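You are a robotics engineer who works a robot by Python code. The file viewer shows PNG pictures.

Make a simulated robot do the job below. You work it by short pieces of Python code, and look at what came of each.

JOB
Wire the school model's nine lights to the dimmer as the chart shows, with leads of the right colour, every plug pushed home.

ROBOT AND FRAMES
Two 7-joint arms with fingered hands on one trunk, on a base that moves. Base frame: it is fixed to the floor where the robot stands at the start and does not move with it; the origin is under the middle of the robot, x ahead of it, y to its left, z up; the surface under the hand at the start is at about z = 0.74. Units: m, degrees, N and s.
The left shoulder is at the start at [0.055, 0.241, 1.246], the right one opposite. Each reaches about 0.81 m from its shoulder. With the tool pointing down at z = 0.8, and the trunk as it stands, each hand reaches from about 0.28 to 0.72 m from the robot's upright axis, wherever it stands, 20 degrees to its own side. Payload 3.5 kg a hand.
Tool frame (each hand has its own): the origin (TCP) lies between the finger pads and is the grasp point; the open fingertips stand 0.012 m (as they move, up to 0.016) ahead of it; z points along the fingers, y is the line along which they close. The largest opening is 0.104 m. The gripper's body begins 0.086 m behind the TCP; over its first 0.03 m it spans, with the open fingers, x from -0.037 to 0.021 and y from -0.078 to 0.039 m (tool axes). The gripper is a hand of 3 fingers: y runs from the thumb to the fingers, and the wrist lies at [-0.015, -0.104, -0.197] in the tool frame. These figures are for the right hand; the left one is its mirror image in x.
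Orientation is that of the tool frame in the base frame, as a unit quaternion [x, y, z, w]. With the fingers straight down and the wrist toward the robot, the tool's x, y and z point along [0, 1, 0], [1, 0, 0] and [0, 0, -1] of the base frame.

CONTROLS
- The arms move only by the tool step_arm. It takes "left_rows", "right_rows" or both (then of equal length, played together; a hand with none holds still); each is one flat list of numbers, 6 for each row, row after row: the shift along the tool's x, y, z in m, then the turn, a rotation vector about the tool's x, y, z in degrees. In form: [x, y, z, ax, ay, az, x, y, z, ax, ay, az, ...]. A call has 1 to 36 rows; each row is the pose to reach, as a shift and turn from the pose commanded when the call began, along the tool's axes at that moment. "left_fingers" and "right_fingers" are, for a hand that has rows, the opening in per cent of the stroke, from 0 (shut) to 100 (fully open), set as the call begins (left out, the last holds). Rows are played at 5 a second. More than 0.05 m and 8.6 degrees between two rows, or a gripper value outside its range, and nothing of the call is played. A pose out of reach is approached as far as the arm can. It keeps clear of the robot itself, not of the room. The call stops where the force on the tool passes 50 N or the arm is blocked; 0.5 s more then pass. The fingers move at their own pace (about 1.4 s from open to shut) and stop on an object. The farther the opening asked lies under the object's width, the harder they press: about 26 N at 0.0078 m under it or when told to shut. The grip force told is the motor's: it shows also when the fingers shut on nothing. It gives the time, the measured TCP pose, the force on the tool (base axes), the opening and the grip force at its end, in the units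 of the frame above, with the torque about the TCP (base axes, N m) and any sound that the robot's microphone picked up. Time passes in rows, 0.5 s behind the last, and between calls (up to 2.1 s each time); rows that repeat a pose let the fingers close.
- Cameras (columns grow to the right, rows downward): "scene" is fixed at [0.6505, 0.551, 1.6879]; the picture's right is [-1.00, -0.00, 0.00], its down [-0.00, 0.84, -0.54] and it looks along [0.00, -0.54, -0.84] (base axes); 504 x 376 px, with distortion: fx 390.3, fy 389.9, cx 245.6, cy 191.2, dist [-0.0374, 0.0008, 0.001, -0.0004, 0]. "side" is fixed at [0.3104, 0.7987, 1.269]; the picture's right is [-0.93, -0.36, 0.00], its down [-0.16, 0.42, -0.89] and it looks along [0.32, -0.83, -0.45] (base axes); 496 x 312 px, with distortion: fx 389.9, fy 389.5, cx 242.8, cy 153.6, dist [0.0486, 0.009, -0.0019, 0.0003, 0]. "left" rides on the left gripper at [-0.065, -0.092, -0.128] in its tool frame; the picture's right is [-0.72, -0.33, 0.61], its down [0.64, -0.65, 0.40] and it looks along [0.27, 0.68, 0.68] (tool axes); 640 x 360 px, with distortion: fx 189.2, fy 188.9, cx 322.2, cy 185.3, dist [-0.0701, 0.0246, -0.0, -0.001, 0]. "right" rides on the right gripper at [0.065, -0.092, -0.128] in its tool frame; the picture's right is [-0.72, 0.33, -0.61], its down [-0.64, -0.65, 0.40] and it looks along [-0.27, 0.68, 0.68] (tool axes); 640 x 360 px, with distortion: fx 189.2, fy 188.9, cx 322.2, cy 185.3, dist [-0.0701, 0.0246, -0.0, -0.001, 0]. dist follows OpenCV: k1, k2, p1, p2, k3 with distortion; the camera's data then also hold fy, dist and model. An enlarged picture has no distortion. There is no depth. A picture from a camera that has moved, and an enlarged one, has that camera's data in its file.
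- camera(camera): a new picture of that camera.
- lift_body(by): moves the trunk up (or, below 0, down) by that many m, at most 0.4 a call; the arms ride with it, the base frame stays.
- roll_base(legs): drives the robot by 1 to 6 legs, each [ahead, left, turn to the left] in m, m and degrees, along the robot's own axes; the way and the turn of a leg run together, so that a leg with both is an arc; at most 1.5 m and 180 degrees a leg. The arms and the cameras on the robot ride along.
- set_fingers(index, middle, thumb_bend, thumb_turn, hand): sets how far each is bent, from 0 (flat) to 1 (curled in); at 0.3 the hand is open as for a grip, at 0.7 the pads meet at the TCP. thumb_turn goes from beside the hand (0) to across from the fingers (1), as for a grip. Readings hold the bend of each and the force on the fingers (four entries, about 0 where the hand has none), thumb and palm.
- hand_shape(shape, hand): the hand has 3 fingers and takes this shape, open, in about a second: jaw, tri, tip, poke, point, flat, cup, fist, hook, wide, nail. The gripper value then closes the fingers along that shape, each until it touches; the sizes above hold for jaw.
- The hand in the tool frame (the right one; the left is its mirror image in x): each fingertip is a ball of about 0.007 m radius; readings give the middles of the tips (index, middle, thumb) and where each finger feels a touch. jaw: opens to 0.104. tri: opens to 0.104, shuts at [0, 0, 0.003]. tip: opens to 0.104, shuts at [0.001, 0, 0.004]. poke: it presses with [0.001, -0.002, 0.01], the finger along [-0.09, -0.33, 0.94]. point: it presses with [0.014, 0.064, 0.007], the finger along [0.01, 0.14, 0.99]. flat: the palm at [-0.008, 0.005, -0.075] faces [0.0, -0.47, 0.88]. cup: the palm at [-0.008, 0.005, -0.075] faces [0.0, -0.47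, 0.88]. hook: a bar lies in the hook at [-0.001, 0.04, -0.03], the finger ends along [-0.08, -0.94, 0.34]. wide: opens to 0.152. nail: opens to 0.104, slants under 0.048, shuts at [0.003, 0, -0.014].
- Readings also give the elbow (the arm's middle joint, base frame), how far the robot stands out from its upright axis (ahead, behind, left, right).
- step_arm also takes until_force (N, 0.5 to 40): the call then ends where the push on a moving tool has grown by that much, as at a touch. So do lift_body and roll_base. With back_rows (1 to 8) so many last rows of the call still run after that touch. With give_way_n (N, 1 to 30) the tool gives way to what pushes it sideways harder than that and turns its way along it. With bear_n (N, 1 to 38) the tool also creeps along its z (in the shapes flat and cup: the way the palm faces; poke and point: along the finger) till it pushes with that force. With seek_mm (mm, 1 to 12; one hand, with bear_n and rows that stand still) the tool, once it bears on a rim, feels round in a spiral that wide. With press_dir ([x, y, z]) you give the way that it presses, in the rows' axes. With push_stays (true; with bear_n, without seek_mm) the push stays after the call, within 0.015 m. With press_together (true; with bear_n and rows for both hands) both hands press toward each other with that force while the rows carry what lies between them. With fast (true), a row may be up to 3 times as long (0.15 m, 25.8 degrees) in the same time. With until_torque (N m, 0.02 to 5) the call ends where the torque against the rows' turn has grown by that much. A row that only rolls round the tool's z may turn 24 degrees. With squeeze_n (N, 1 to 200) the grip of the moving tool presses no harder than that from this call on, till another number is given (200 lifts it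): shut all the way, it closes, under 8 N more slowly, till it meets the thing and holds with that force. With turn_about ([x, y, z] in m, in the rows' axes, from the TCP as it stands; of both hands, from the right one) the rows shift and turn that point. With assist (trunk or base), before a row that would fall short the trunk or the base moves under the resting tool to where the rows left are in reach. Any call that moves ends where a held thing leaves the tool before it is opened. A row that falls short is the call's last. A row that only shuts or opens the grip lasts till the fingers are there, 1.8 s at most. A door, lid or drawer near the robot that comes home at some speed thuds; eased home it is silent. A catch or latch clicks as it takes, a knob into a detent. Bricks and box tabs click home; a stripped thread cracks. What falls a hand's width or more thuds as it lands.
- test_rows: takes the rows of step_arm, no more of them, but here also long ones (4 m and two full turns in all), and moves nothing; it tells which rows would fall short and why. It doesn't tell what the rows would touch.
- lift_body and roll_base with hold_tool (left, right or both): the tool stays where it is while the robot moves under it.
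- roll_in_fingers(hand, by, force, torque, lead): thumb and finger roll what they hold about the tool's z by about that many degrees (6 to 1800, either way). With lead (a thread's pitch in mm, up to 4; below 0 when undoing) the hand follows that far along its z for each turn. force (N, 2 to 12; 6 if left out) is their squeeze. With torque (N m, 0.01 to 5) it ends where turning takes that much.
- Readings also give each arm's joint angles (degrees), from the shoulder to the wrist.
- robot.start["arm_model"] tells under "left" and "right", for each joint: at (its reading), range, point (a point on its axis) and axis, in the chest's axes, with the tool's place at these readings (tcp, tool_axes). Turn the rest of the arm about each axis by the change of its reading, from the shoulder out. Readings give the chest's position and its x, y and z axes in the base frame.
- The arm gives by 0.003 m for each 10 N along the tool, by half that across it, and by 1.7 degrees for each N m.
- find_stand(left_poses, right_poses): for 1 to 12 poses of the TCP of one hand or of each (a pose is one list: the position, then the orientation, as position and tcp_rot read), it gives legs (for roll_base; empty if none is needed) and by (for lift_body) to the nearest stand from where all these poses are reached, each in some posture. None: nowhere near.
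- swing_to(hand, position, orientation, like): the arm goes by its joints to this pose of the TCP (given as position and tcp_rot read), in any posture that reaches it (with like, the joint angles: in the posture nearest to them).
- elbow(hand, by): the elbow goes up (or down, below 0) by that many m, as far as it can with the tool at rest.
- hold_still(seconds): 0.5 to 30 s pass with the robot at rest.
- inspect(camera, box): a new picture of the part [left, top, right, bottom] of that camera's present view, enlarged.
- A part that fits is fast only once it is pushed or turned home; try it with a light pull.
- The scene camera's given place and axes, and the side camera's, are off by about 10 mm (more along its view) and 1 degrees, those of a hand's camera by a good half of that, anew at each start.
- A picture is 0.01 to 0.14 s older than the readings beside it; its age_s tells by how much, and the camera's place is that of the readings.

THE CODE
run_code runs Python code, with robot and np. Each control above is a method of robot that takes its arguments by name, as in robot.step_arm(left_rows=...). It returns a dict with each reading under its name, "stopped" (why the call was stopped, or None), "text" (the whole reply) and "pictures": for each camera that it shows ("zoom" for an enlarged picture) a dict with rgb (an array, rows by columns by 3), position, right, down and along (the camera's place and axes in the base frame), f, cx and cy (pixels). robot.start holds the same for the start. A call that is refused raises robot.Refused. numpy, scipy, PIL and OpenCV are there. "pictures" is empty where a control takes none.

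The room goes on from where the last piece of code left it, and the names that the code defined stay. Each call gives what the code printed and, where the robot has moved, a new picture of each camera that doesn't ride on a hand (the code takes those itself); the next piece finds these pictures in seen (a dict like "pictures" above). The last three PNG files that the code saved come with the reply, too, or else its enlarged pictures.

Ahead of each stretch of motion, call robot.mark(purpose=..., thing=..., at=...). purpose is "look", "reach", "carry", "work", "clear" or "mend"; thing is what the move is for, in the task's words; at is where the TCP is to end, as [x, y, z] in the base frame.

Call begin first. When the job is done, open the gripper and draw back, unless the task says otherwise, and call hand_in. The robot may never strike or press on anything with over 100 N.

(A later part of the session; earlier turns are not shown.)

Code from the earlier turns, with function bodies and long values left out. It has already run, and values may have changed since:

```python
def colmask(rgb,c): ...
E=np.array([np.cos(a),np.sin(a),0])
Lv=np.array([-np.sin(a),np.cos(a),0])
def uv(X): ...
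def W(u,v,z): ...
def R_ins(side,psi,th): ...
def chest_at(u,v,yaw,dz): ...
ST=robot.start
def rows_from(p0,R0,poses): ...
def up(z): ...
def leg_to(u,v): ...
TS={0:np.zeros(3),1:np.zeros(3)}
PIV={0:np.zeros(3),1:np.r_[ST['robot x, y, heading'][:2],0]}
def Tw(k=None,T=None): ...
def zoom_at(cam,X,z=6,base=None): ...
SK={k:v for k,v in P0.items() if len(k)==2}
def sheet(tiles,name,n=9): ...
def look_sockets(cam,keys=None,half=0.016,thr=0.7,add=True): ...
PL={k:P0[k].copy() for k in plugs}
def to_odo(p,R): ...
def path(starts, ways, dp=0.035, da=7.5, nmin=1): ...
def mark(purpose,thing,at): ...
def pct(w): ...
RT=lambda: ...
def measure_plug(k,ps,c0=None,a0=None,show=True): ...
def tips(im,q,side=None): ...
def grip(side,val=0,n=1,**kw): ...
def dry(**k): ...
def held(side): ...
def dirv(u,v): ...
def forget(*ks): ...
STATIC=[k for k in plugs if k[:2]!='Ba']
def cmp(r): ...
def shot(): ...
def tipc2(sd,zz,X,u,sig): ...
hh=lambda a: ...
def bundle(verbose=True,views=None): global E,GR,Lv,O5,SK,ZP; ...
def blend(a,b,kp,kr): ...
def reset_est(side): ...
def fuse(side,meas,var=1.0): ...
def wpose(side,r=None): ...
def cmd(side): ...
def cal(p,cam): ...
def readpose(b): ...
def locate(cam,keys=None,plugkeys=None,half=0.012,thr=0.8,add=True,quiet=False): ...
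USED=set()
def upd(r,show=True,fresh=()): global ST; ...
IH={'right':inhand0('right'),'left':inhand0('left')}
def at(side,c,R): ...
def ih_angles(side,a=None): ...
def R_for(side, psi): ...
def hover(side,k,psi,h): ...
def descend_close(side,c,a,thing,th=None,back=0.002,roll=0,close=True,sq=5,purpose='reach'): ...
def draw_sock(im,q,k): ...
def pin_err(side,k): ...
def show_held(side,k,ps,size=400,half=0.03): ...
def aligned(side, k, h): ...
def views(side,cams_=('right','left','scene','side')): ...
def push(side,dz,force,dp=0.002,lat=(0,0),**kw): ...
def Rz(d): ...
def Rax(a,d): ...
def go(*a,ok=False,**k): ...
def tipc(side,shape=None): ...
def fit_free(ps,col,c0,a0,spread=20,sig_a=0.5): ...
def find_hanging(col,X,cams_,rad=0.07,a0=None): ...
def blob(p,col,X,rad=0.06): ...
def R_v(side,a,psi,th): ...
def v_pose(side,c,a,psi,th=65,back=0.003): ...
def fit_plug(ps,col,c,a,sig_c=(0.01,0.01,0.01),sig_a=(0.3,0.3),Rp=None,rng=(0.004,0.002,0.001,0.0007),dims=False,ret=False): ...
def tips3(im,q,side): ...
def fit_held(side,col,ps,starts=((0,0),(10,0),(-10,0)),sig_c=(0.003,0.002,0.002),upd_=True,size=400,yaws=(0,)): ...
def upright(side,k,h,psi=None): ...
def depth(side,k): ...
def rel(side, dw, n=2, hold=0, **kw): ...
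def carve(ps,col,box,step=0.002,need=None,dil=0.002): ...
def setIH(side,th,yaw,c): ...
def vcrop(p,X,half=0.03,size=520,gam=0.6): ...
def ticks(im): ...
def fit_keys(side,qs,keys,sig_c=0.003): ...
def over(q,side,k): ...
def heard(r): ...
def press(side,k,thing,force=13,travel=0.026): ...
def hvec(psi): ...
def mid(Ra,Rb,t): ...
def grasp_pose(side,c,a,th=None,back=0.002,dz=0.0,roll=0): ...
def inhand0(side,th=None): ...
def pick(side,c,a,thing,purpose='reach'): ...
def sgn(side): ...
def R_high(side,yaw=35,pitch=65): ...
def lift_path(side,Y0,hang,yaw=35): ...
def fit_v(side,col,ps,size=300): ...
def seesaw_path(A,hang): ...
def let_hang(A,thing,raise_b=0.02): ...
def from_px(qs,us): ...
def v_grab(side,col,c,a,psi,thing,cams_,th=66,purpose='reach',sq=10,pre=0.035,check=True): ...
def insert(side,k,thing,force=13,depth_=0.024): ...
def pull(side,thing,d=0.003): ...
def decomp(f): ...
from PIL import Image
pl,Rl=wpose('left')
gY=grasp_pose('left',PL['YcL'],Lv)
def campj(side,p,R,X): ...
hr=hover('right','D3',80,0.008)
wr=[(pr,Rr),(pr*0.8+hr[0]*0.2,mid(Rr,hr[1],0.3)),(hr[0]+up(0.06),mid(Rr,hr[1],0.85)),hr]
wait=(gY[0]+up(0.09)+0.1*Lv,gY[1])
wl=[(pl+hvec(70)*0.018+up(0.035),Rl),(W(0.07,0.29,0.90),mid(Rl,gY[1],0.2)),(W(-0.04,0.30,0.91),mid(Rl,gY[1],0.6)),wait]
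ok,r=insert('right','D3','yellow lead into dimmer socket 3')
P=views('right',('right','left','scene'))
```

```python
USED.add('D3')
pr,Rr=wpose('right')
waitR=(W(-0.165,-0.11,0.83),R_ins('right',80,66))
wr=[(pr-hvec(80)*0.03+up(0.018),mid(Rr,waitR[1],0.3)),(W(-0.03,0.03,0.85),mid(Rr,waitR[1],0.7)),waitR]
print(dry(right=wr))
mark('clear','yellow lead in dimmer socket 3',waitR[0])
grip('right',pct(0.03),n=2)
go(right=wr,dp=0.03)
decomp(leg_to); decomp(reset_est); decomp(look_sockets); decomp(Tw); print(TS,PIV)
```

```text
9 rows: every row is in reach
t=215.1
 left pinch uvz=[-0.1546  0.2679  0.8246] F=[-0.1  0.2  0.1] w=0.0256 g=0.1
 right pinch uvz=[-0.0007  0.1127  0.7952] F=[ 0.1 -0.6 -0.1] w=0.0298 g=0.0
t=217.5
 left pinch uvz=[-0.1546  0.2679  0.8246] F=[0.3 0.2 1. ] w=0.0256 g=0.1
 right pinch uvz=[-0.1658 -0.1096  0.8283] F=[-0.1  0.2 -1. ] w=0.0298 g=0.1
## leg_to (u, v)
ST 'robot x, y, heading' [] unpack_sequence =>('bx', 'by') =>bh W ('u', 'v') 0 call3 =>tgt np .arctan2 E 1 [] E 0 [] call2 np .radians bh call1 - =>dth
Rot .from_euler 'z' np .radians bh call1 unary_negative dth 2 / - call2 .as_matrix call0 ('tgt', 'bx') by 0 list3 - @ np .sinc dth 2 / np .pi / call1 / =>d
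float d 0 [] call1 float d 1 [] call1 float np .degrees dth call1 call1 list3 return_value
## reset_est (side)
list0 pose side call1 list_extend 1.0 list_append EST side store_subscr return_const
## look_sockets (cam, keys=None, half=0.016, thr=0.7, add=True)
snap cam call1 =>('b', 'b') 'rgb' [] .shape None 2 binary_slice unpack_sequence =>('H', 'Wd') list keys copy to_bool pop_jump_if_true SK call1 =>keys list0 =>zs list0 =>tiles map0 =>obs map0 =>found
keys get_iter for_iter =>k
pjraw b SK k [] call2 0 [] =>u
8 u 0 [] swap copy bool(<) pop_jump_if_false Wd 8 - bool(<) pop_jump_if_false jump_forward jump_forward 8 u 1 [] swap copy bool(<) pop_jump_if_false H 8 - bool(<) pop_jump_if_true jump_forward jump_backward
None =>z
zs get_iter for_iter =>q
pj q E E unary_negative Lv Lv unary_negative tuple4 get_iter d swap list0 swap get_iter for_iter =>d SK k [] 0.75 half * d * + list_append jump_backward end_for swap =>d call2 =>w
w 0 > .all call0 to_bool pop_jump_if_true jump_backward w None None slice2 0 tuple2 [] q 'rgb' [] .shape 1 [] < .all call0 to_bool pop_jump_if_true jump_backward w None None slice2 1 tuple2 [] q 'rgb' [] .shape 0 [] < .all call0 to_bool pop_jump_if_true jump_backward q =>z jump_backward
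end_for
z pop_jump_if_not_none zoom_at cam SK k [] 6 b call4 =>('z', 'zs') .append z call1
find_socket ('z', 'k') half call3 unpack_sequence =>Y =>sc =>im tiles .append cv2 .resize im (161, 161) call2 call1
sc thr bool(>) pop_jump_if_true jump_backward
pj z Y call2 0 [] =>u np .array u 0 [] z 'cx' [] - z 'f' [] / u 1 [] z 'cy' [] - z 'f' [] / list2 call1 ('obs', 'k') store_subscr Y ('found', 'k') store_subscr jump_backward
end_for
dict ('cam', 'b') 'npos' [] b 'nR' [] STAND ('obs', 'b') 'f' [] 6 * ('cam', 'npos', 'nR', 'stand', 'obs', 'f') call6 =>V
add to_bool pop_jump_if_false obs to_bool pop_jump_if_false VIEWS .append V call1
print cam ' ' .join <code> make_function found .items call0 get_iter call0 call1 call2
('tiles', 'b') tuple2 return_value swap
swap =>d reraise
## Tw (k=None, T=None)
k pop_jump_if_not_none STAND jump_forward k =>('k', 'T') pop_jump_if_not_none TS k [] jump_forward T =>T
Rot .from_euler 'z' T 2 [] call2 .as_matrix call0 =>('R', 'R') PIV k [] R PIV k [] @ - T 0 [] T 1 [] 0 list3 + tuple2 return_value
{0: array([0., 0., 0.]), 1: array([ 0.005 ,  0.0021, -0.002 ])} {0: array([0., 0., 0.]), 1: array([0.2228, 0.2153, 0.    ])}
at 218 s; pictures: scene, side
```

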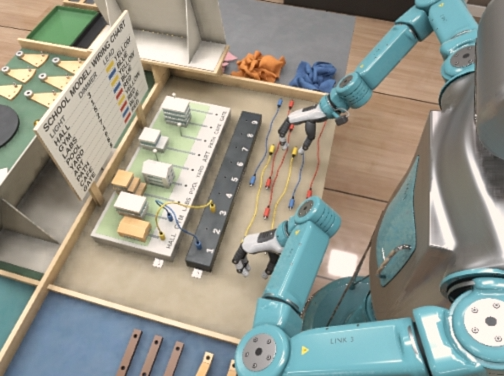

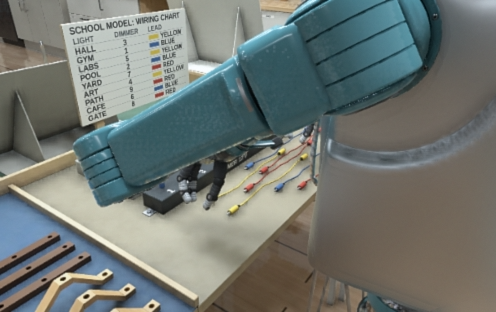

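```python
decomp(carve); decomp(zoom_at); decomp(new_stand) if 'new_stand' in globals() else None
zs=zoom_at('scene',[W(0.05,0.17,0.85)],4); zr=zoom_at('right',[W(0.05,0.17,0.85)],3); zl=zoom_at('left',[W(0.05,0.17,0.85)],2); zs2=zoom_at('scene',[W(-0.15,0.0,0.75)],3)
im=Image.new('RGB',(1280,740))
im.paste(Image.fromarray(zl['rgb']),(0,0)); im.paste(Image.fromarray(zr['rgb']),(640,0))
im.paste(Image.fromarray(zs['rgb']),(0,362)); im.paste(Image.fromarray(zs2['rgb']),(640,362)); im.save('a.png')
```

```text
## carve (ps, col, box, step=0.002, need=None, dil=0.002)
box unpack_sequence unpack_sequence =>('u0', 'u1') unpack_sequence =>('v0', 'v1') unpack_sequence =>('z0', 'z1')
np .meshgrid np .arange ('u0', 'u1') step call3 np .arange ('v0', 'v1') step call3 np .arange ('z0', 'z1') step call3 'ij' ('indexing',) call4 unpack_sequence =>('U', 'V') =>Zz
np .c_ U .ravel call0 V .ravel call0 Zz .ravel call0 tuple3 [] =>G np .r_ O5 None 2 binary_slice 0 tuple2 [] G RT call0 .T @ + =>X np .zeros len X call1 int call2 =>cnt
ps get_iter for_iter =>p
X .mean 0 call1 p 'position' [] - p 'along' [] @ p 'f' [] / =>mm int 2 dil * mm / call1 1 | =>k
cv2 .dilate chroma p 'rgb' [] col call2 0.17 0.17 0.23 ('B', 'R', 'Y') const_key_map3 col [] > .astype np .uint8 call1 np .ones k k tuple2 call1 call2 =>m
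np .round pj p X call2 call1 .astype int call1 =>u u None None slice2 0 tuple2 [] 0 >= u None None slice2 1 tuple2 [] 0 >= & u None None slice2 0 tuple2 [] m .shape 1 [] < & u None None slice2 1 tuple2 [] m .shape 0 [] < & =>ok
cnt ok copy copy [] m u ok 1 tuple2 [] u ok 0 tuple2 [] tuple2 [] += swap swap store_subscr jump_backward
end_for
G cnt need copy to_bool pop_jump_if_true len ps call1 >= [] return_value
## zoom_at (cam, X, z=6, base=None)
base copy to_bool pop_jump_if_true snap cam call1 =>('b', 'b') 'rgb' [] .shape None 2 binary_slice unpack_sequence =>('H', 'Wd') pjraw ('b', 'X') call2 .mean 0 call1 =>u
('Wd', 'z') / ('H', 'z') / =>('th_', 'tw')
min max u 0 [] tw 2 / call2 ('Wd', 'tw') 2 / - call2 =>cx min max u 1 [] th_ 2 / call2 ('H', 'th_') 2 / - call2 =>cy
cal robot .inspect cam int round ('cx', 'tw') 2 / - call1 call1 int round ('cy', 'th_') 2 / - call1 call1 int round ('cx', 'tw') 2 / + call1 call1 int round ('cy', 'th_') 2 / + call1 call1 list4 ('camera', 'box') call2 'pictures' [] 'zoom' [] cam call2 return_value
at 218 s; pictures: a.png
```

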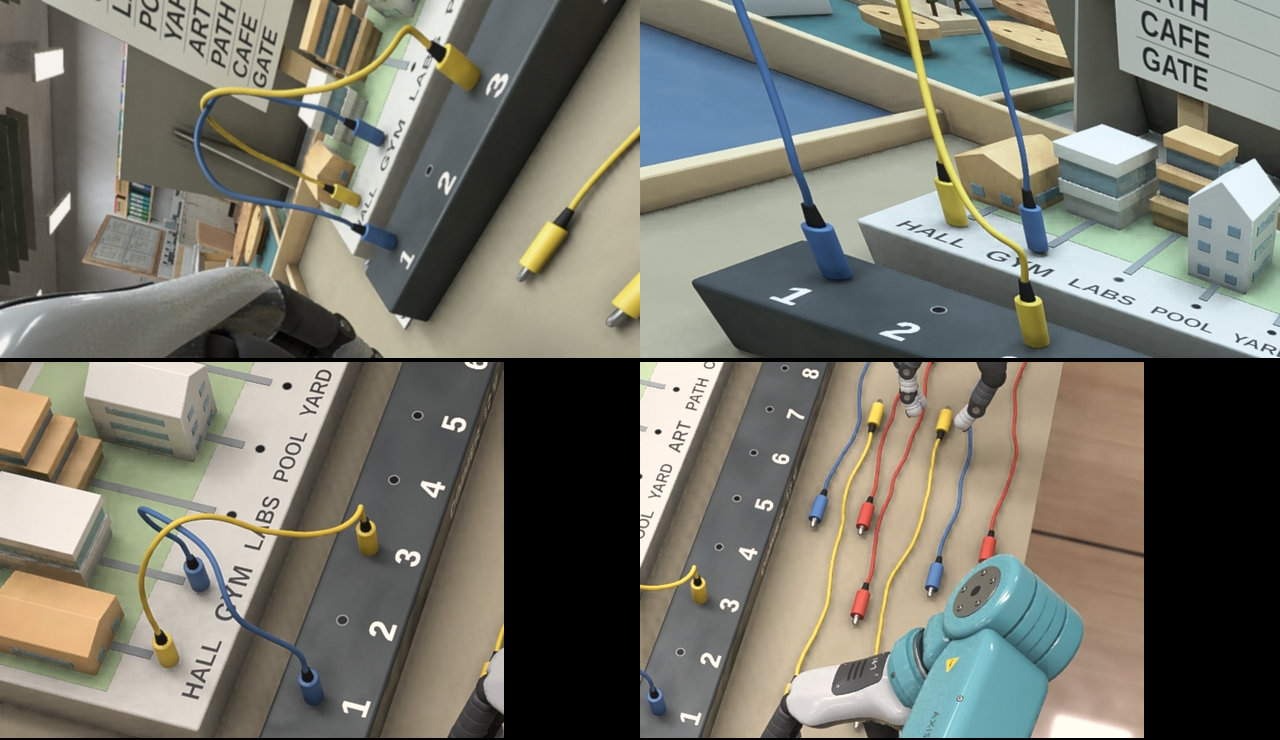

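```python
zr=zoom_at('right',[W(0.05,0.17,0.89)],2)
CORD={}
for col in 'YB':
    G=carve([zs,zl,zr],col,((-0.04,0.15),(0.08,0.27),(0.80,0.97)),step=0.002,dil=0.002)
    CORD[col]=G; print(col,len(G))
import matplotlib
```

```text
Y 1264
B 1599
Traceback (most recent call last):
  File "code111", line 7, in <module>
    import matplotlib
ModuleNotFoundError: No module named 'matplotlib'
at 218 s; pictures: 1172_zoom.png
```

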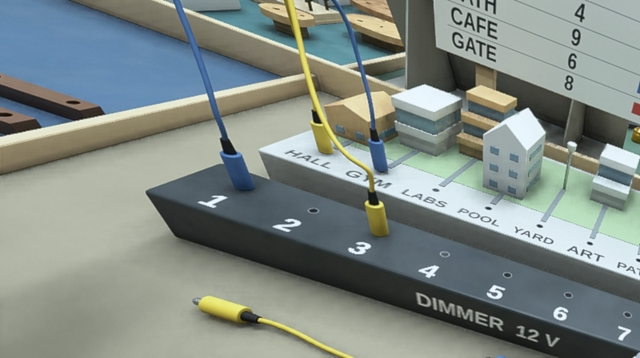

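```python
def course(G,dz=0.015):
    for z in np.arange(0.80,0.98,dz):
        g=G[(G[:,2]>=z)&(G[:,2]<z+dz)]
        if not len(g): continue
        from scipy.cluster.hierarchy import fclusterdata
        lab=fclusterdata(g[:,:2],0.006,criterion='distance') if len(g)>1 else np.array([1])
        print('  z %.3f'%(z+dz/2),[(tuple(np.round(g[lab==l][:,:2].mean(0),3).tolist()),int((lab==l).sum())) for l in set(lab) if (lab==l).sum()>8])
for col in 'YB':
    G=carve([zs,zl],col,((-0.04,0.13),(0.08,0.27),(0.80,0.97)),step=0.002,dil=0.001)
    CORD[col]=G; print(col,len(G)); course(G)
```

```text
Y 3899
  z 0.807 [((0.095, 0.224), 151), ((-0.001, 0.114), 168), ((0.103, 0.135), 39)]
  z 0.823 [((0.099, 0.223), 37), ((0.003, 0.111), 47), ((0.093, 0.14), 291)]
  z 0.838 [((0.1, 0.222), 41), ((0.047, 0.142), 566)]
  z 0.853 [((0.101, 0.222), 40), ((0.1, 0.163), 65), ((-0.014, 0.143), 127), ((0.032, 0.152), 389)]
  z 0.868 [((0.099, 0.221), 36), ((0.095, 0.172), 68), ((-0.02, 0.155), 82), ((0.032, 0.163), 292)]
  z 0.883 [((0.096, 0.22), 40), ((-0.024, 0.165), 63), ((0.029, 0.171), 256), ((0.085, 0.177), 65)]
  z 0.898 [((0.092, 0.217), 54), ((-0.027, 0.171), 60), ((0.041, 0.178), 398)]
  z 0.913 [((-0.03, 0.178), 59), ((0.086, 0.211), 33), ((0.056, 0.188), 218), ((0.0, 0.182), 103)]
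  z 0.928 [((-0.033, 0.185), 19), ((0.015, 0.191), 72), ((0.071, 0.198), 16)]
B 1328
  z 0.807 [((-0.001, 0.224), 136), ((0.089, 0.169), 269)]
  z 0.823 [((0.003, 0.222), 18), ((0.083, 0.169), 22), ((0.099, 0.169), 26)]
  z 0.838 [((0.006, 0.223), 41), ((0.093, 0.169), 112)]
  z 0.853 [((0.012, 0.226), 46), ((0.096, 0.173), 77)]
  z 0.868 [((0.018, 0.231), 76), ((0.09, 0.176), 58), ((0.109, 0.178), 38)]
  z 0.883 [((0.023, 0.235), 55)]
  z 0.898 [((0.028, 0.238), 46)]
  z 0.913 [((0.044, 0.231), 101), ((0.089, 0.201), 35), ((0.07, 0.205), 29)]
  z 0.928 [((0.057, 0.216), 104)]
  z 0.943 [((0.017, 0.256), 35)]
at 218 s; pictures: none, as the robot has not moved
```

```python
def reach(side,poses,dv=0.0,du=0.0):
    ps=[to_odo(p+dv*Lv+du*E,R) for p,R in poses]
    p0,R0=cmd(side)
    D=path({side:(p0,R0)},{side:ps},dp=0.2,da=40)[side]
    t=robot.test_rows(**{side+'_rows':rows_from(p0,R0,D)})['text']
    return ' | '.join(l for l in t.split('\n') if l and not l.startswith('at '))[:260]
def vp(side,k,psi,th=78,h=0.008):
    R=R_ins(side,psi,th); return (SK[k]+up(0.0229+h+0.007),R)
for dv in (0.1,0.13):
  for psi in(-90,-75,-60):
    print(dv,psi,reach('left',[(W(-0.1,0.15,0.9),R_ins('left',-80,70)),(W(0.09,0.112,0.9),R_ins('left',psi,78)),vp('left','M3',psi,h=-0.012)],dv))
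  for psi in (150,160,170):
    print(dv,'R M4',psi,reach('right',[(W(-0.1,-0.1,0.9),R_ins('right',80,70)),(W(0.09,0.03,0.92),R_ins('right',psi,78)),vp('right','M4',psi,h=-0.012)],dv))
```

```text
0.1 -90 every row is in reach | left fingertips at the last pose, as now bent (base frame): [[0.872, 0.078, 0.796], [0.876, 0.094, 0.792], [0.835, 0.097, 0.795]]
0.1 -75 every row is in reach | left fingertips at the last pose, as now bent (base frame): [[0.875, 0.083, 0.796], [0.875, 0.099, 0.792], [0.834, 0.091, 0.795]]
0.1 -60 every row is in reach | left fingertips at the last pose, as now bent (base frame): [[0.877, 0.088, 0.796], [0.873, 0.104, 0.792], [0.835, 0.086, 0.795]]
0.1 R M4 150 right hand would fall short: row 16, 17, 18 (row 16: the arm is stretched; short by 0.02 m and 0.0 degrees; the last pose is in reach with the trunk moved by -0.15 m; with assist the robot looks for a place from which the rows are in reach) | right fingertips 
0.1 R M4 160 right hand would fall short: row 16, 17, 18, 19, 20 (row 16: the arm is stretched; short by 0.006 m and 3.0 degrees; the last pose is in reach with the trunk moved by -0.2 m; with assist the robot looks for a place from which the rows are in reach) | right fin
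0.1 R M4 170 right hand would fall short: row 16, 17, 18, 19, 20, 21 (row 16: the arm is stretched; short by 0.005 m and 3.0 degrees; the last pose is in reach with the trunk moved by -0.25 m; with assist the robot looks for a place from which the rows are in reach) | righ
0.13 -90 every row is in reach | left fingertips at the last pose, as now bent (base frame): [[0.88, 0.107, 0.796], [0.884, 0.123, 0.792], [0.842, 0.126, 0.795]]
0.13 -75 every row is in reach | left fingertips at the last pose, as now bent (base frame): [[0.883, 0.112, 0.796], [0.883, 0.128, 0.792], [0.842, 0.12, 0.795]]
0.13 -60 every row is in reach | left fingertips at the last pose, as now bent (base frame): [[0.885, 0.117, 0.795], [0.88, 0.133, 0.792], [0.843, 0.115, 0.795]]
0.13 R M4 150 right hand would fall short: row 16, 17, 18, 19 (row 16: the arm is stretched; short by 0.005 m and 1.0 degrees; the last pose is in reach with the trunk moved by -0.15 m; with assist the robot looks for a place from which the rows are in reach) | right finger
0.13 R M4 160 right hand would fall short: row 16, 17, 18, 19, 20 (row 16: the arm is stretched; short by 0.007 m and 4.0 degrees; the last pose is in reach with the trunk moved by -0.2 m; with assist the robot looks for a place from which the rows are in reach) | right fin
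0.13 R M4 170 right hand would fall short: row 17, 18, 19, 20, 21, 22 (row 17: the arm is stretched; short by 0.008 m and 5.0 degrees; the last pose is in reach with the trunk moved by -0.25 m; with assist the robot looks for a place from which the rows are in reach) | righ
at 218 s; pictures: scene, side
```

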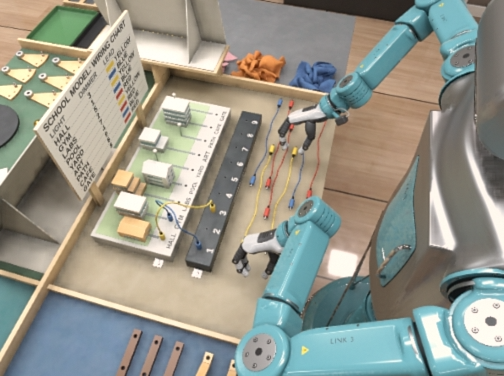

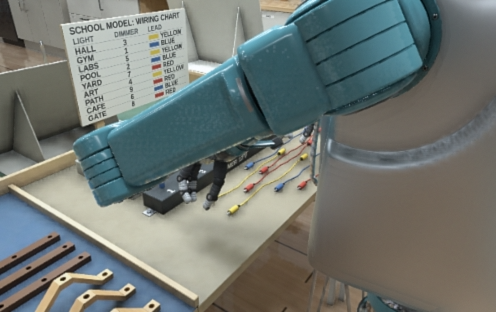

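```python
import re
def reach1(side,poses,dv=0.0,du=0.0,dz=0.0):
    t=reach(side,[(p+up(dz),R) for p,R in poses],dv,du)
    if 'every row' in t: return 'ok'
    m=re.search(r'short by ([\d.]+) m and ([\d.]+)',t); return 'x%.0f/%.0f'%(float(m.group(1))*1e3,float(m.group(2))) if m else t[:60]
for bv in (0.14,0.08,0.02,-0.04):
  for th in (78,84):
    print('base v',bv,'th',th,[(psi,reach1('right',[(W(-0.1,-0.1,0.9),R_ins('right',80,70)),vp('right','M4',psi,th,h=0.03),vp('right','M4',psi,th,h=-0.012)],0.18-bv)) for psi in (45,60,140,150,160,170)])
decomp(chest_at)
```

```text
base v 0.14 th 78 [(45, 'ok'), (60, 'ok'), (140, 'x24/0'), (150, 'x5/2'), (160, 'x4/2'), (170, 'x14/8')]
base v 0.14 th 84 [(45, 'ok'), (60, 'ok'), (140, 'ok'), (150, 'x29/0'), (160, 'x6/3'), (170, 'x5/2')]
base v 0.08 th 78 [(45, 'ok'), (60, 'ok'), (140, 'x9/2'), (150, 'x10/5'), (160, 'x7/3'), (170, 'x3/1')]
base v 0.08 th 84 [(45, 'x6/0'), (60, 'ok'), (140, 'x8/0'), (150, 'x15/3'), (160, 'x11/6'), (170, 'x10/5')]
base v 0.02 th 78 [(45, 'x14/1'), (60, 'ok'), (140, 'x7/3'), (150, 'x17/8'), (160, 'x13/6'), (170, 'x13/6')]
base v 0.02 th 84 [(45, 'x11/3'), (60, 'x28/0'), (140, 'x15/3'), (150, 'x9/5'), (160, 'x9/4'), (170, 'x5/2')]
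base v -0.04 th 78 [(45, 'x11/2'), (60, 'x14/2'), (140, 'x19/8'), (150, 'x16/5'), (160, 'x10/3'), (170, 'x8/3')]
base v -0.04 th 84 [(45, 'x22/4'), (60, 'x8/1'), (140, 'x16/7'), (150, 'x11/4'), (160, 'x4/1'), (170, 'x18/7')]
## chest_at (u, v, yaw, dz)
Rot .from_euler 'z' np .arctan2 E 1 [] E 0 [] call2 np .radians yaw call1 + call2 .as_matrix call0 =>Rz
W ('u', 'v') 0 call3 Rz np .array 0.032 0 1.248 dz + list3 call1 @ + Rz np .array robot .start 'chest axes' [] call1 .T @ tuple2 return_value
at 218 s; pictures: scene, side
```

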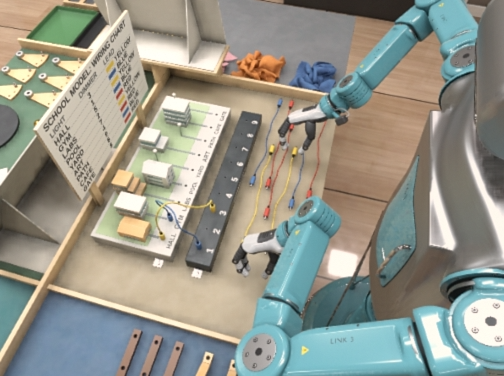

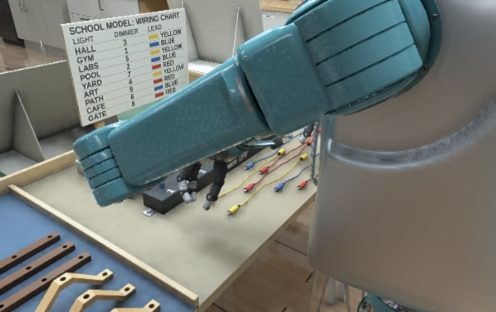

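```python
for dz in (0,0.05,0.1,0.15):
  for th in (78,84):
    print('dz',dz,'th',th,[(psi,reach1('right',[(W(-0.1,-0.1,0.9),R_ins('right',80,70)),vp('right','M4',psi,th,h=0.03),vp('right','M4',psi,th,h=-0.012)],0,0,dz)) for psi in (45,60,140,150,160,170)])
print([(psi,reach1('left',[(W(-0.1,0.15,0.9),R_ins('left',-80,70)),vp('left','M3',psi,h=0.08),vp('left','M3',psi,h=-0.012)])) for psi in(-100,-90,-80,-70,-60)])
def lift_way(side,k0,k1,hang,yaw=35):
    s=sgn(side); c0=uv(PL[k0]); Y0=uv(PL[k1]); g=grasp_pose(side,PL[k0],s*Lv)
    Ru=R_high(side,yaw); off=np.array([0.063*np.sin(np.radians(yaw)),s*0.063*np.cos(np.radians(yaw))])
    return [(g[0]+up(0.05),g[1]),g,(W(*(c0*0.4+0.6*Y0)[:2],0.985),mid(g[1],Ru,0.65)),(W(*(np.array(hang[:2])+off),hang[2]+0.294),Ru)]
print(sgn('left'),sgn('right'))
print(reach1('right',lift_way('right','YcR','YcL',[-0.16,0.13,0.80])), reach1('right',lift_way('right','BcR','BcL',[-0.195,0.0,0.80])))
print(reach1('left',[(W(-0.195,0.0,0.80),R_ins('left',-80,66))]))
decomp(descend_close); decomp(measure_plug); decomp(tipc); decomp(grasp_pose)
```

```text
dz 0 th 78 [(45, 'ok'), (60, 'ok'), (140, 'x19/0'), (150, 'x5/2'), (160, 'x4/2'), (170, 'x17/8')]
dz 0 th 84 [(45, 'ok'), (60, 'ok'), (140, 'ok'), (150, 'x22/0'), (160, 'x5/3'), (170, 'x6/3')]
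dz 0.05 th 78 [(45, 'ok'), (60, 'ok'), (140, 'ok'), (150, 'x9/1'), (160, 'x11/7'), (170, 'x12/6')]
dz 0.05 th 84 [(45, 'ok'), (60, 'ok'), (140, 'ok'), (150, 'ok'), (160, 'x11/1'), (170, 'x11/7')]
dz 0.1 th 78 [(45, 'ok'), (60, 'ok'), (140, 'ok'), (150, 'ok'), (160, 'x7/4'), (170, 'x9/4')]
dz 0.1 th 84 [(45, 'ok'), (60, 'ok'), (140, 'ok'), (150, 'ok'), (160, 'ok'), (170, 'x7/5')]
dz 0.15 th 78 [(45, 'ok'), (60, 'ok'), (140, 'ok'), (150, 'ok'), (160, 'x6/3'), (170, 'x8/4')]
dz 0.15 th 84 [(45, 'ok'), (60, 'ok'), (140, 'ok'), (150, 'ok'), (160, 'ok'), (170, 'x7/5')]
[(-100, 'ok'), (-90, 'ok'), (-80, 'ok'), (-70, 'ok'), (-60, 'x11/0')]
1 -1
x16/2 x36/4
ok
## descend_close (side, c, a, thing, th=None, back=0.002, roll=0, close=True, sq=5, purpose='reach')
grasp_pose side np .r_ c None 2 binary_slice ZP tuple2 [] ('a', 'th') ('back', 'roll') ('th', 'back', 'roll') call6 =>g
mark ('purpose', 'thing') g 0 [] call3
go () map0 ('side', 'g') 0 [] up 0.012 call1 + g 1 [] tuple2 g 0 [] up 0.004 call1 + g 1 [] tuple2 g 0 [] up 0.0025 call1 - g 1 [] tuple2 list3 map1 dict_merge 0.005 2.0 False False ('dp', 'until_force', 'test', 'show') const_key_map4 dict_merge call1 =>r
wpose side call1 unpack_sequence =>('p', 'R') print side 'touch:' r 'stopped' [] None is_op 'pinch above plug axis %.1f' 1000.0 ('p', 'R') tipc side call1 @ + 2 [] ZP - * % r .get side '_touch' + call1 ('r', 'side') '_finger forces' + [] call6
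close to_bool pop_jump_if_false
grip side 0 6 sq ('n', 'squeeze_n') call4 =>r print ('r', 'side') '_fingertips' + [] ('r', 'side') '_finger forces' + [] call2
inhand0 ('side', 'th') call2 IH side store_subscr
r return_value
## measure_plug (k, ps, c0=None, a0=None, show=True)
a0 pop_jump_if_not_none Lv k 2 [] 'L' bool(==) pop_jump_if_false 1 jump_forward -1 * jump_forward a0 =>('a0', 'c0') pop_jump_if_not_none PL k [] jump_forward c0 =>c0
fit_plug ('ps', 'k') 0 [] ('c0', 'a0') (0.01, 0.01, 0.0007) (0.2, 0.01) RT call0 ('sig_c', 'sig_a', 'Rp') call7 unpack_sequence =>('c', 'a') =>info
print k 'uvz' uv c call1 'd' uv c call1 uv PL k [] call1 - 1000.0 * 'yaw %.1f' np .degrees np .arcsin np .cross ('a0', 'a') call2 2 [] call1 call1 % info 'n' [] '%.2f' info 'rms' [] % info 'sd' [] call9
a list0 (1, 1, 0) list_extend * =>('a', 'a') np .linalg .norm a call1 /= =>a
('c', 'a') ps get_iter p swap list0 swap get_iter for_iter =>p crop_over ('p', 'c') a call3 list_append jump_backward end_for swap =>p tuple3 return_value swap swap =>p reraise
## tipc (side, shape=None)
TIP .get shape copy to_bool pop_jump_if_true ST side '_shape' + [] TIP 'tri' [] call2 side 'left' bool(==) pop_jump_if_false -1 jump_forward 1 1 1 list3 * return_value
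## grasp_pose (side, c, a, th=None, back=0.002, dz=0.0, roll=0)
R_pick ('side', 'a') th pop_jump_if_not_none TH jump_forward th roll call4 =>('R', 'c') ('a', 'back') * - up dz call1 + R tipc side 'nail' call2 @ - R tuple2 return_value
at 218 s; pictures: scene, side
```

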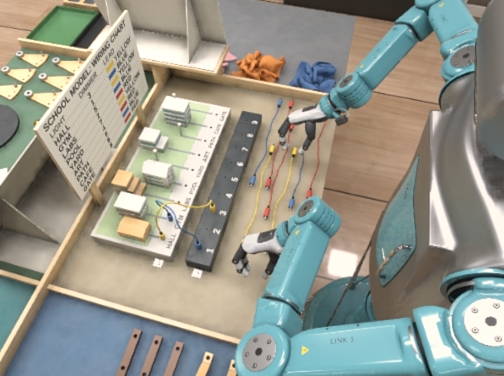

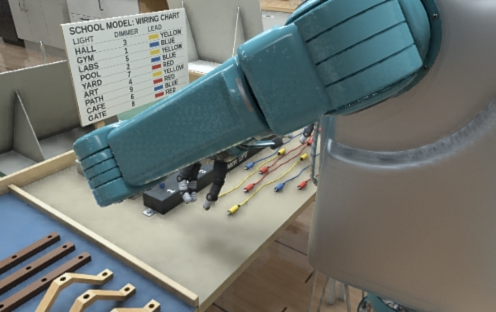

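```python
def each(side,way,dv=0,dz=0): return [reach1(side,way[:i+1],dv,0,dz) for i in range(len(way))]
print(reach('right',lift_way('right','YcR','YcL',[-0.16,0.13,0.80])))
for bv in (0.18,0.13,0.08):
  for dz in (0,0.05):
    print(bv,dz,'R Yc',each('right',lift_way('right','YcR','YcL',[-0.16,0.13,0.80]),0.18-bv,dz),'R Bc',each('right',lift_way('right','BcR','BcL',[-0.195,0.0,0.80]),0.18-bv,dz),
      'L Yc',each('left',lift_way('left','YcL','YcR',[-0.165,-0.13,0.80]),0.18-bv,dz),'L Bc',each('left',lift_way('left','BcL','BcR',[-0.195,-0.27,0.80]),0.18-bv,dz))
```

```text
right hand would fall short: row 15, 16, 17, 18, 19, 20, 21, 22 (row 15: joint 4 at its end (1 is at the shoulder); short by 0.016 m and 2.0 degrees; the last pose is in reach with the trunk moved by 0.05 m; with assist the robot looks for a place from which t
0.18 0 R Yc ['ok', 'ok', 'x24/2', 'x16/2'] R Bc ['ok', 'ok', 'x42/3', 'x36/4'] L Yc ['ok', 'ok', 'x43/3', 'x22/3'] L Bc ['x42/0', 'x10/0', 'x8/0', 'x10/0']
0.18 0.05 R Yc ['ok', 'ok', 'x7/1', 'x5/0'] R Bc ['ok', 'ok', 'x20/2', 'x14/1'] L Yc ['ok', 'ok', 'x13/1', 'x4/0'] L Bc ['x29/0', 'x7/0', 'x6/0', 'x9/0']
0.13 0 R Yc ['ok', 'ok', 'x39/3', 'x35/4'] R Bc ['ok', 'ok', 'x30/2', 'x21/2'] L Yc ['ok', 'ok', 'x27/3', 'x12/1'] L Bc ['ok', 'ok', 'x8/3', 'x7/2']
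0.13 0.05 R Yc ['ok', 'ok', 'x27/3', 'x44/5'] R Bc ['ok', 'ok', 'x24/2', 'x36/4'] L Yc ['ok', 'ok', 'x16/2', 'x21/3'] L Bc ['ok', 'ok', 'x8/1', 'x13/2']
0.08 0 R Yc ['ok', 'ok', 'x35/3', 'x48/5'] R Bc ['ok', 'ok', 'x10/1', 'x45/5'] L Yc ['ok', 'ok', 'x16/2', 'x33/4'] L Bc ['ok', 'ok', 'x8/1', 'x18/2']
0.08 0.05 R Yc ['ok', 'ok', 'x29/2', 'x9/1'] R Bc ['ok', 'ok', 'x23/2', 'x21/2'] L Yc ['ok', 'ok', 'x19/3', 'x28/4'] L Bc ['ok', 'ok', 'x19/2', 'x6/1']
at 218 s; pictures: scene, side
```

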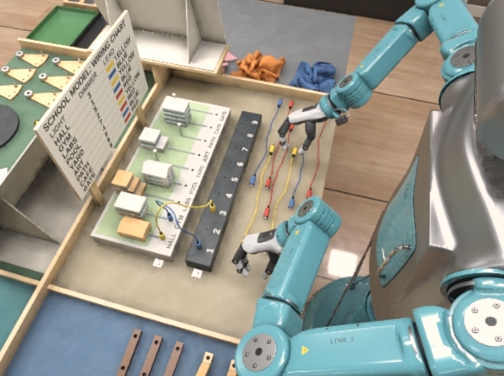

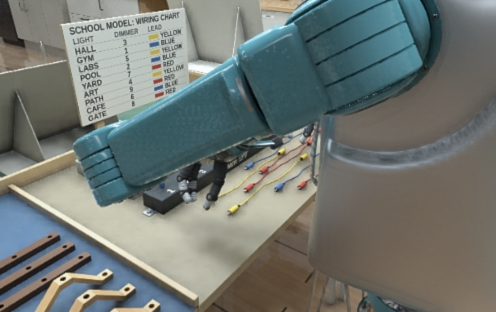

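```python
def lift2(side,c0,R,Y0,hang,yaw=60,pitch=65,fwd=0.02,t1=0.3,t2=0.8):
    s=sgn(side); c0=np.array(c0); Y0=np.array(Y0); hang=np.array(hang)
    Ru=R_high(side,yaw,pitch); off=np.array([0.063*np.sin(np.radians(yaw)),s*0.063*np.cos(np.radians(yaw))])
    end=np.r_[hang[:2]+off,hang[2]+0.294]
    over=np.r_[Y0[:2]+0.8*off+0.2*(end[:2]-Y0[:2]-off),1.05]
    w1=np.r_[c0[:2]+0.17*(over[:2]-c0[:2])+[fwd*0.6,0],0.86]; w2=np.r_[c0[:2]+0.62*(over[:2]-c0[:2])+[fwd,0],0.985]
    Rm=lambda t: mid(R,Ru,t)
    return [at(side,W(*w1),Rm(t1)),at(side,W(*w2),Rm(t2)),at(side,W(*over),Rm(0.97)),at(side,W(*end),Ru)]
def reachd(side,way,dv=0,du=0,dz=0,n0=1):
    ps=[to_odo(p+dv*Lv+du*E+up(dz),R) for p,R in way]
    p0,R0=cmd(side)
    D=path({side:(p0,R0)},{side:ps[:n0]},dp=0.2,da=40)[side]
    D2=path({side:ps[n0-1]},{side:ps[n0:]},dp=0.04,da=10)[side]
    t=robot.test_rows(**{side+'_rows':rows_from(p0,R0,(D+D2)[:36])})['text']
    if 'every row' in t: return 'ok'
    m=re.search(r'\(row (\d+): ([^;(]+).*?short by ([\d.]+) m and ([\d.]+)',t)
    return 'x%d/%d %s %.0f'%(int(m.group(1))-len(D),len(D2),m.group(2)[:14].strip(),float(m.group(3))*1e3) if m else t[:100]
def test_lift(side,k0,k1,hang,dv=0,dz=0,**kw):
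    old=IH[side]; sh=ST[side+'_shape']; ST[side+'_shape']='nail'
    try:
        IH[side]=inhand0(side); g=grasp_pose(side,PL[k0],sgn(side)*Lv)
        way=[g]+lift2(side,uv(PL[k0]),g[1],uv(PL[k1]),hang,**kw)
    finally: IH[side]=old; ST[side+'_shape']=sh
    return reachd(side,way,dv,0,dz)
for yaw in (50,65,80):
  for pitch in (50,65):
    print(yaw,pitch,'R Yc',test_lift('right','YcR','YcL',[-0.15,0.13,0.80],yaw=yaw,pitch=pitch),'| R Bc',test_lift('right','BcR','BcL',[-0.17,0.0,0.80],yaw=yaw,pitch=pitch),'| L Yc',test_lift('left','YcL','YcR',[-0.15,-0.12,0.80],yaw=yaw,pitch=pitch),
      '| L Yc .08',test_lift('left','YcL','YcR',[-0.15,-0.12,0.80],0.1,yaw=yaw,pitch=pitch),'| L Bc .08',test_lift('left','BcL','BcR',[-0.17,-0.26,0.80],0.1,yaw=yaw,pitch=pitch))
```

```text
50 50 R Yc x7/14 joint 4 at its 38 | R Bc x10/14 joint 4 at its 12 | L Yc x13/15 joint 2 at its 13 | L Yc .08 ok | L Bc .08 x11/16 joint 2 at its 5
50 65 R Yc ok | R Bc x12/14 joint 4 at its 23 | L Yc ok | L Yc .08 ok | L Bc .08 x6/16 the arm would 31
65 50 R Yc ok | R Bc ok | L Yc ok | L Yc .08 ok | L Bc .08 x13/16 joint 2 at its 24
65 65 R Yc ok | R Bc ok | L Yc ok | L Yc .08 ok | L Bc .08 x5/16 the arm would 9
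80 50 R Yc ok | R Bc ok | L Yc ok | L Yc .08 ok | L Bc .08 ok
80 65 R Yc ok | R Bc ok | L Yc ok | L Yc .08 ok | L Bc .08 x6/17 the arm would 17
at 218 s; pictures: scene, side
```

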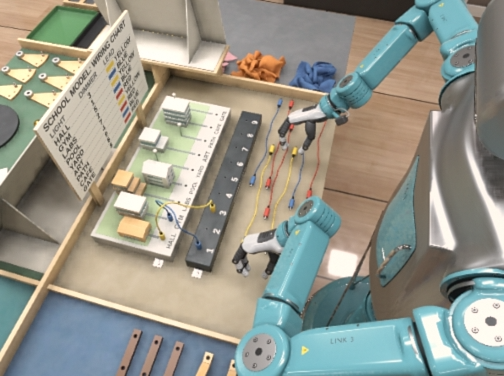

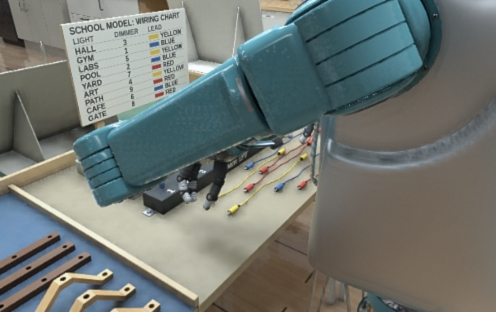

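```python
def approach(A,k,hang,thing,via=None,viaB=None,psiB=80):
    B='left' if A=='right' else 'right'; s=sgn(A)
    g=grasp_pose(A,PL[k],s*Lv); gA=(g[0]+up(0.028),g[1])
    wB=(W(hang[0]-0.005,hang[1]-s*0.085,0.83),R_ins(B,s*psiB,66))
    mark('reach',thing,g[0])
    if ST[A+'_shape']!='nail': upd(robot.hand_shape(shape='nail',hand=A),False)
    pa,Ra=wpose(A)
    wa=(via or [])+[(g[0]+up(0.06),mid(Ra,g[1],0.8)),gA]
    wb=(viaB or [])+[(wpose(B)[0]*0.3+0.7*wB[0],mid(wpose(B)[1],wB[1],0.7)),wB]
    go(**{A:wa,B:wb,A[0]+'f':pct(0.023),B[0]+'f':pct(0.03)},dp=0.03,da=7,nmin=7)
    locate(A); locate(B)
    cams=[A,B,'scene']
    ps=[zoom_at(cm,[PL[k]],6) for cm in cams]
    return ps
hang=[-0.15,0.13,0.80]
ps=approach('right','YcR',hang,'yellow lead for LABS')
c,a,tl=measure_plug('YcR',ps)
sheet(tl,'a.png',3)
```

```text
t=220.6
 left pinch uvz=[-0.1546  0.214   0.8272] F=[-0.3  0.2  0.3] w=0.0286 g=0.0
 right pinch uvz=[-0.1686 -0.1677  0.7758] F=[ 0.2 -0.1 -0.7] w=0.0216 g=0.1
right located by D6 D7 D8 M6 M7 M8 M9 | res 0.35 tcp shift [0.3 1.6 0.5] turn [0.03 0.12 0.  ]
left located by D2 D4 D5 D6 M3 M4 D7 M5 M6 D8 M7 D9 M8 M9 | res 0.28 tcp shift [-1.4 -0.3  0.4] turn [-0.01  0.06 -0.07]
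YcR uvz [-0.1677 -0.1689  0.7456] d [ 0.1464  1.2082 -1.0425] yaw -1.4 [92, 0, 92] 0.53 [0.09 0.2  0.14 0.49 0.49]
at 221 s; pictures: scene, side, a.png
```

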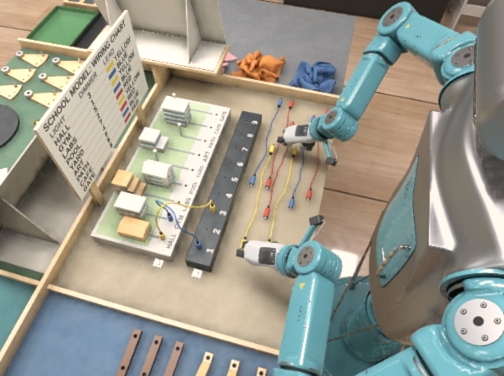

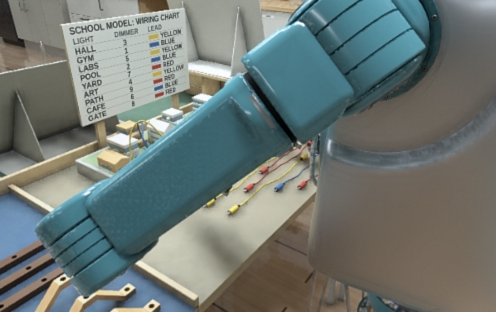

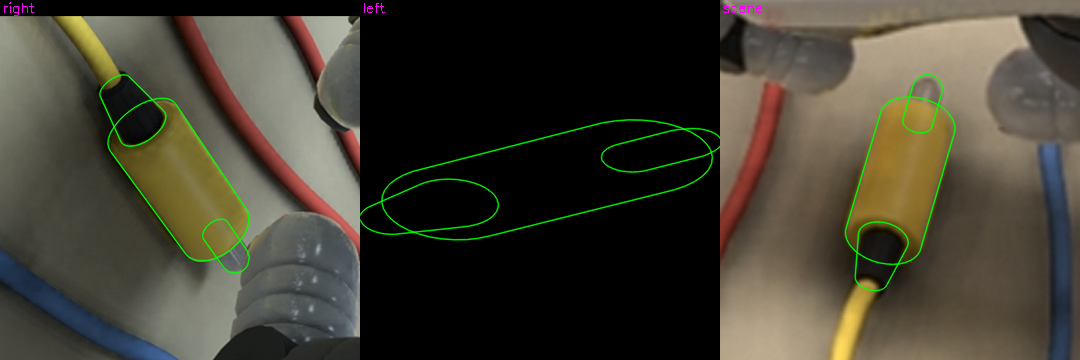

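```python
r=pick('right',c,a,'yellow lead for LABS')
forget('YcR','YcL'); print(STATIC)
ch,ah=held('right')
ps=[zoom_at(cm,[ch],6) for cm in ('right','scene')]
tl=fit_held('right','Y',ps,size=300)
sheet(tl,'a.png',3)
```

```text
right touch: True pinch above plug axis 4.5 None [0.0, 0.0, 0.0, 0.0, 0.1, 0.0]
t=224.5
 left pinch uvz=[-0.156   0.2137  0.8276] F=[ 0.1 -0.1 -0.2] w=0.0286 g=0.1
 right pinch uvz=[-0.1666 -0.1678  0.7511] F=[ 0.9 -0.1  2.7] w=0.0083 g=5.8
  >> right_touch: [[-0.0002, 0.005, -0.0093], -, [0.0001, -0.0086, -0.0089]]
[[0.003, 0.01, -0.0139], [-0.0088, -0.0036, -0.0555], [0.0032, -0.0129, -0.0144]] [5.6, 0.0, 0.0, 0.0, 5.4, 0.0]
lifted 0.0081 [5.4, 0.0, 0.1, 0.0, 5.2, 0.1] [[0.0, 0.0051, -0.0091], None, [0.0, -0.0086, -0.0093]]
['YbL', 'YbR', 'YcL', 'YcR', 'RaL', 'RaR', 'RbL', 'RbR', 'BbL', 'BbR', 'BcL', 'BcR', 'RcL', 'RcR']
right in hand c [ 3.  -1.4 -8.8] theta,yaw [22.4  0.5] pinch from front 15.1 [55, 52] 0.81 [0.34 0.16 0.21 0.89 0.99] | tilt u,v [ -1.1 -88.9]
at 226 s; pictures: scene, side, a.png
```

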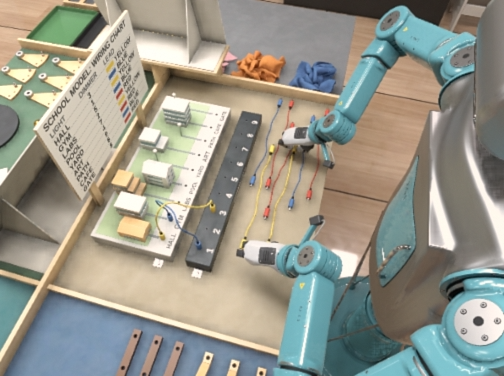

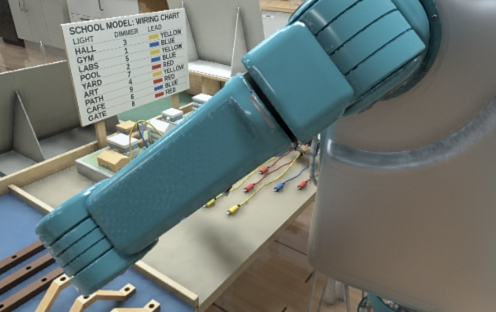

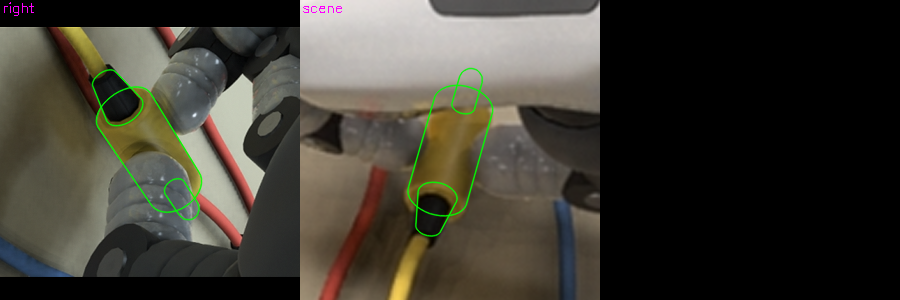

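```python
for k in ('YcR','YcL'): STATIC.remove(k)
def lift(A,kY,hang,thing,**kw):
    p,R=wpose(A); c0=uv(held(A)[0])
    way=lift2(A,c0,R,uv(PL[kY]),hang,**kw)
    print(dry(**{A:way},dp=0.022,da=6))
    mark('carry',thing,way[-1][0])
    return go(**{A:way},dp=0.022,da=6,squeeze_n=12)
r=lift('right','YcL',hang,'yellow lead for LABS',yaw=65,pitch=65)
locate('left')
cH,aH,tl=find_hanging('Y',W(-0.15,0.13,0.795),['left','scene','side'])
print(uv(cH),aH@RT())
sheet(tl,'a.png',3)
```

```text
23 rows: every row is in reach
t=230.7
 left pinch uvz=[-0.156   0.2137  0.8276] F=[0.  0.3 0.7] w=0.0286 g=0.2
 right pinch uvz=[-0.0975  0.0998  1.0962] F=[ 0.1  0.7 -0.2] w=0.0063 g=11.9
  >> right_touch: [[0.0002, 0.0033, -0.0069], -, [0.0003, -0.0078, -0.0066]]
left located by D2 D4 D5 D6 M3 M4 D7 M5 M6 D8 M7 D9 M8 M9 | res 0.25 tcp shift [-0.1 -0.1 -0. ] turn [ 0.05 -0.02 -0.03]
plug at [-0.1233  0.1497  0.7875] axis [ 0.05  0.04 -1.  ] [73, 73, 0] 0.57 [0.1  0.09 0.29 0.47 0.66]
[-0.1233  0.1497  0.7875] [ 0.0485  0.0364 -0.9982]
at 235 s; pictures: scene, side, a.png
```

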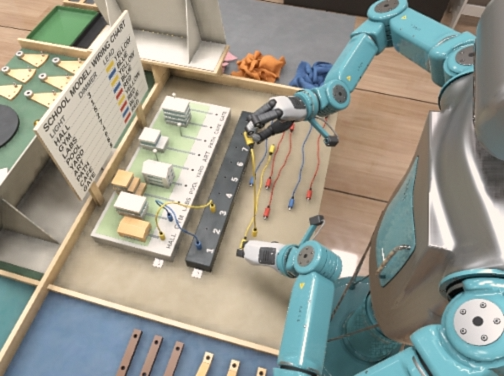

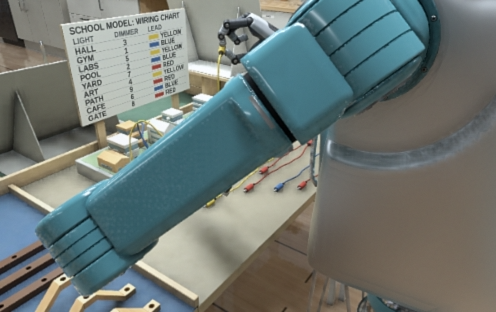

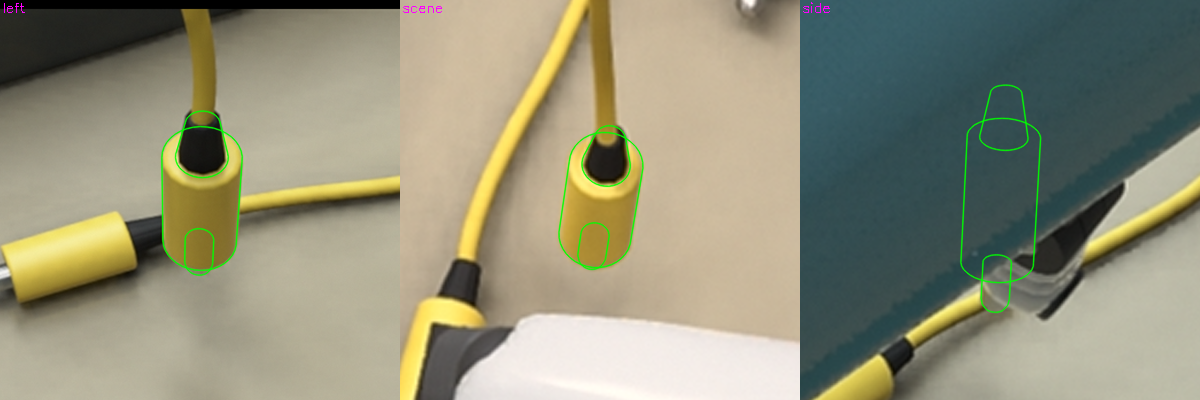

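```python
ok,c2,a2,tl=v_grab('left','Y',cH,aH,-80,'yellow lead, hanging plug',['left','scene'])
print(ok)
if ok:
    ps=[zoom_at(cm,[held('left')[0]],6) for cm in ('left','scene')]
    tl+=fit_v('left','Y',ps)
sheet(tl,'a.png',4)
```

```text
in tool [3.  1.2 6.6] [65.3  0.1] [45, 0] 0.53 w 0.0286
t=238.4
 left pinch uvz=[-0.1234  0.1495  0.7911] F=[-0.  -0.1 -0.1] w=0.0031 g=10.3
 right pinch uvz=[-0.0975  0.0998  1.0962] F=[ 0.2  0.  -0.2] w=0.0063 g=12.2
  >> left_touch: [[-0.0061, 0.0055, -0.0007], [0.006, 0.0063, 0.0051], [0.0, -0.0038, 0.0025]]
  >> right_touch: [[-0.0004, 0.0039, -0.0075], -, [0.0001, -0.0079, -0.0065]]
[[-0.0076, 0.0039, 0.0032], [0.0084, 0.009, 0.0045], [-0.0015, -0.0096, 0.0032]] [2.2, 7.2, 0.1, 0.1, 8.1, 0.1]
True
left in hand [-0.2  4.   6.4] [ 81.1 -13.4] [5, 0] 0.54 [0.61 1.01 1.27 3.4  3.05]
at 241 s; pictures: scene, side, a.png
```

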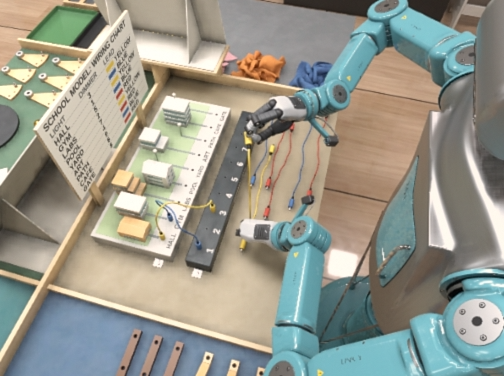

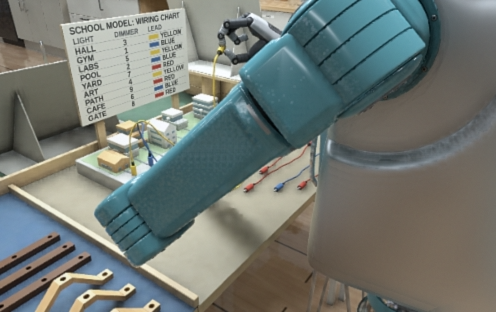

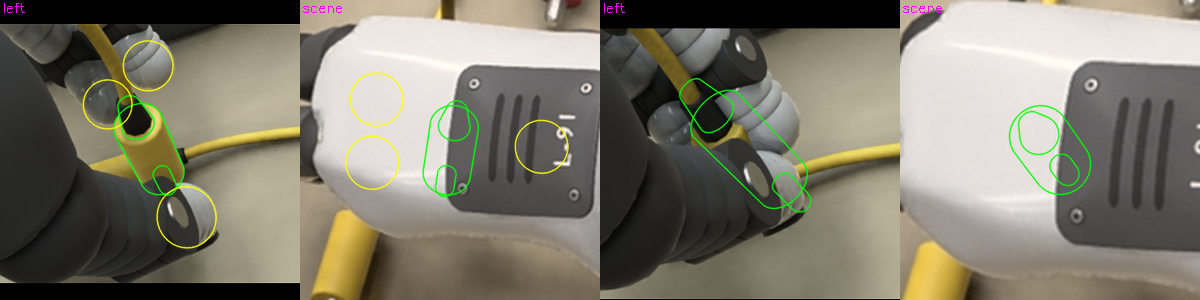

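```python
setIH('left',76,-5,[2,1,6.5])
ch,ah=held('left')
ps=[zoom_at(cm,[ch],6) for cm in ('left','right','side')]
sheet([vcrop(q,ch,half=0.03,size=420) for q in ps],'a.png',3)
print(ST['left_fingertips'],ST['left_touch'])
```

```text
Traceback (most recent call last):
  File "code122", line 5, in <module>
    sheet([vcrop(q,ch,half=0.03,size=420) for q in ps],'a.png',3)
    ~~~~~^^^^^^^^^^^^^^^^^^^^^^^^^^^^^^^^^^^^^^^^^^^^^^^^^^^^^^^^
  File "code16", line 65, in sheet
    Image.fromarray(np.vstack([np.hstack(tiles[i:i+n]) for i in range(0,len(tiles),n)])).save(name)
    ~~~~~~~~~~~~~~~^^^^^^^^^^^^^^^^^^^^^^^^^^^^^^^^^^^^^^^^^^^^^^^^^^^^^^^^^^^^^^^^^^^^^
TypeError: Cannot handle this data type: (1, 1), |O
at 243 s; pictures: 1498_zoom.png, 1500_zoom.png, 1502_zoom.png
```

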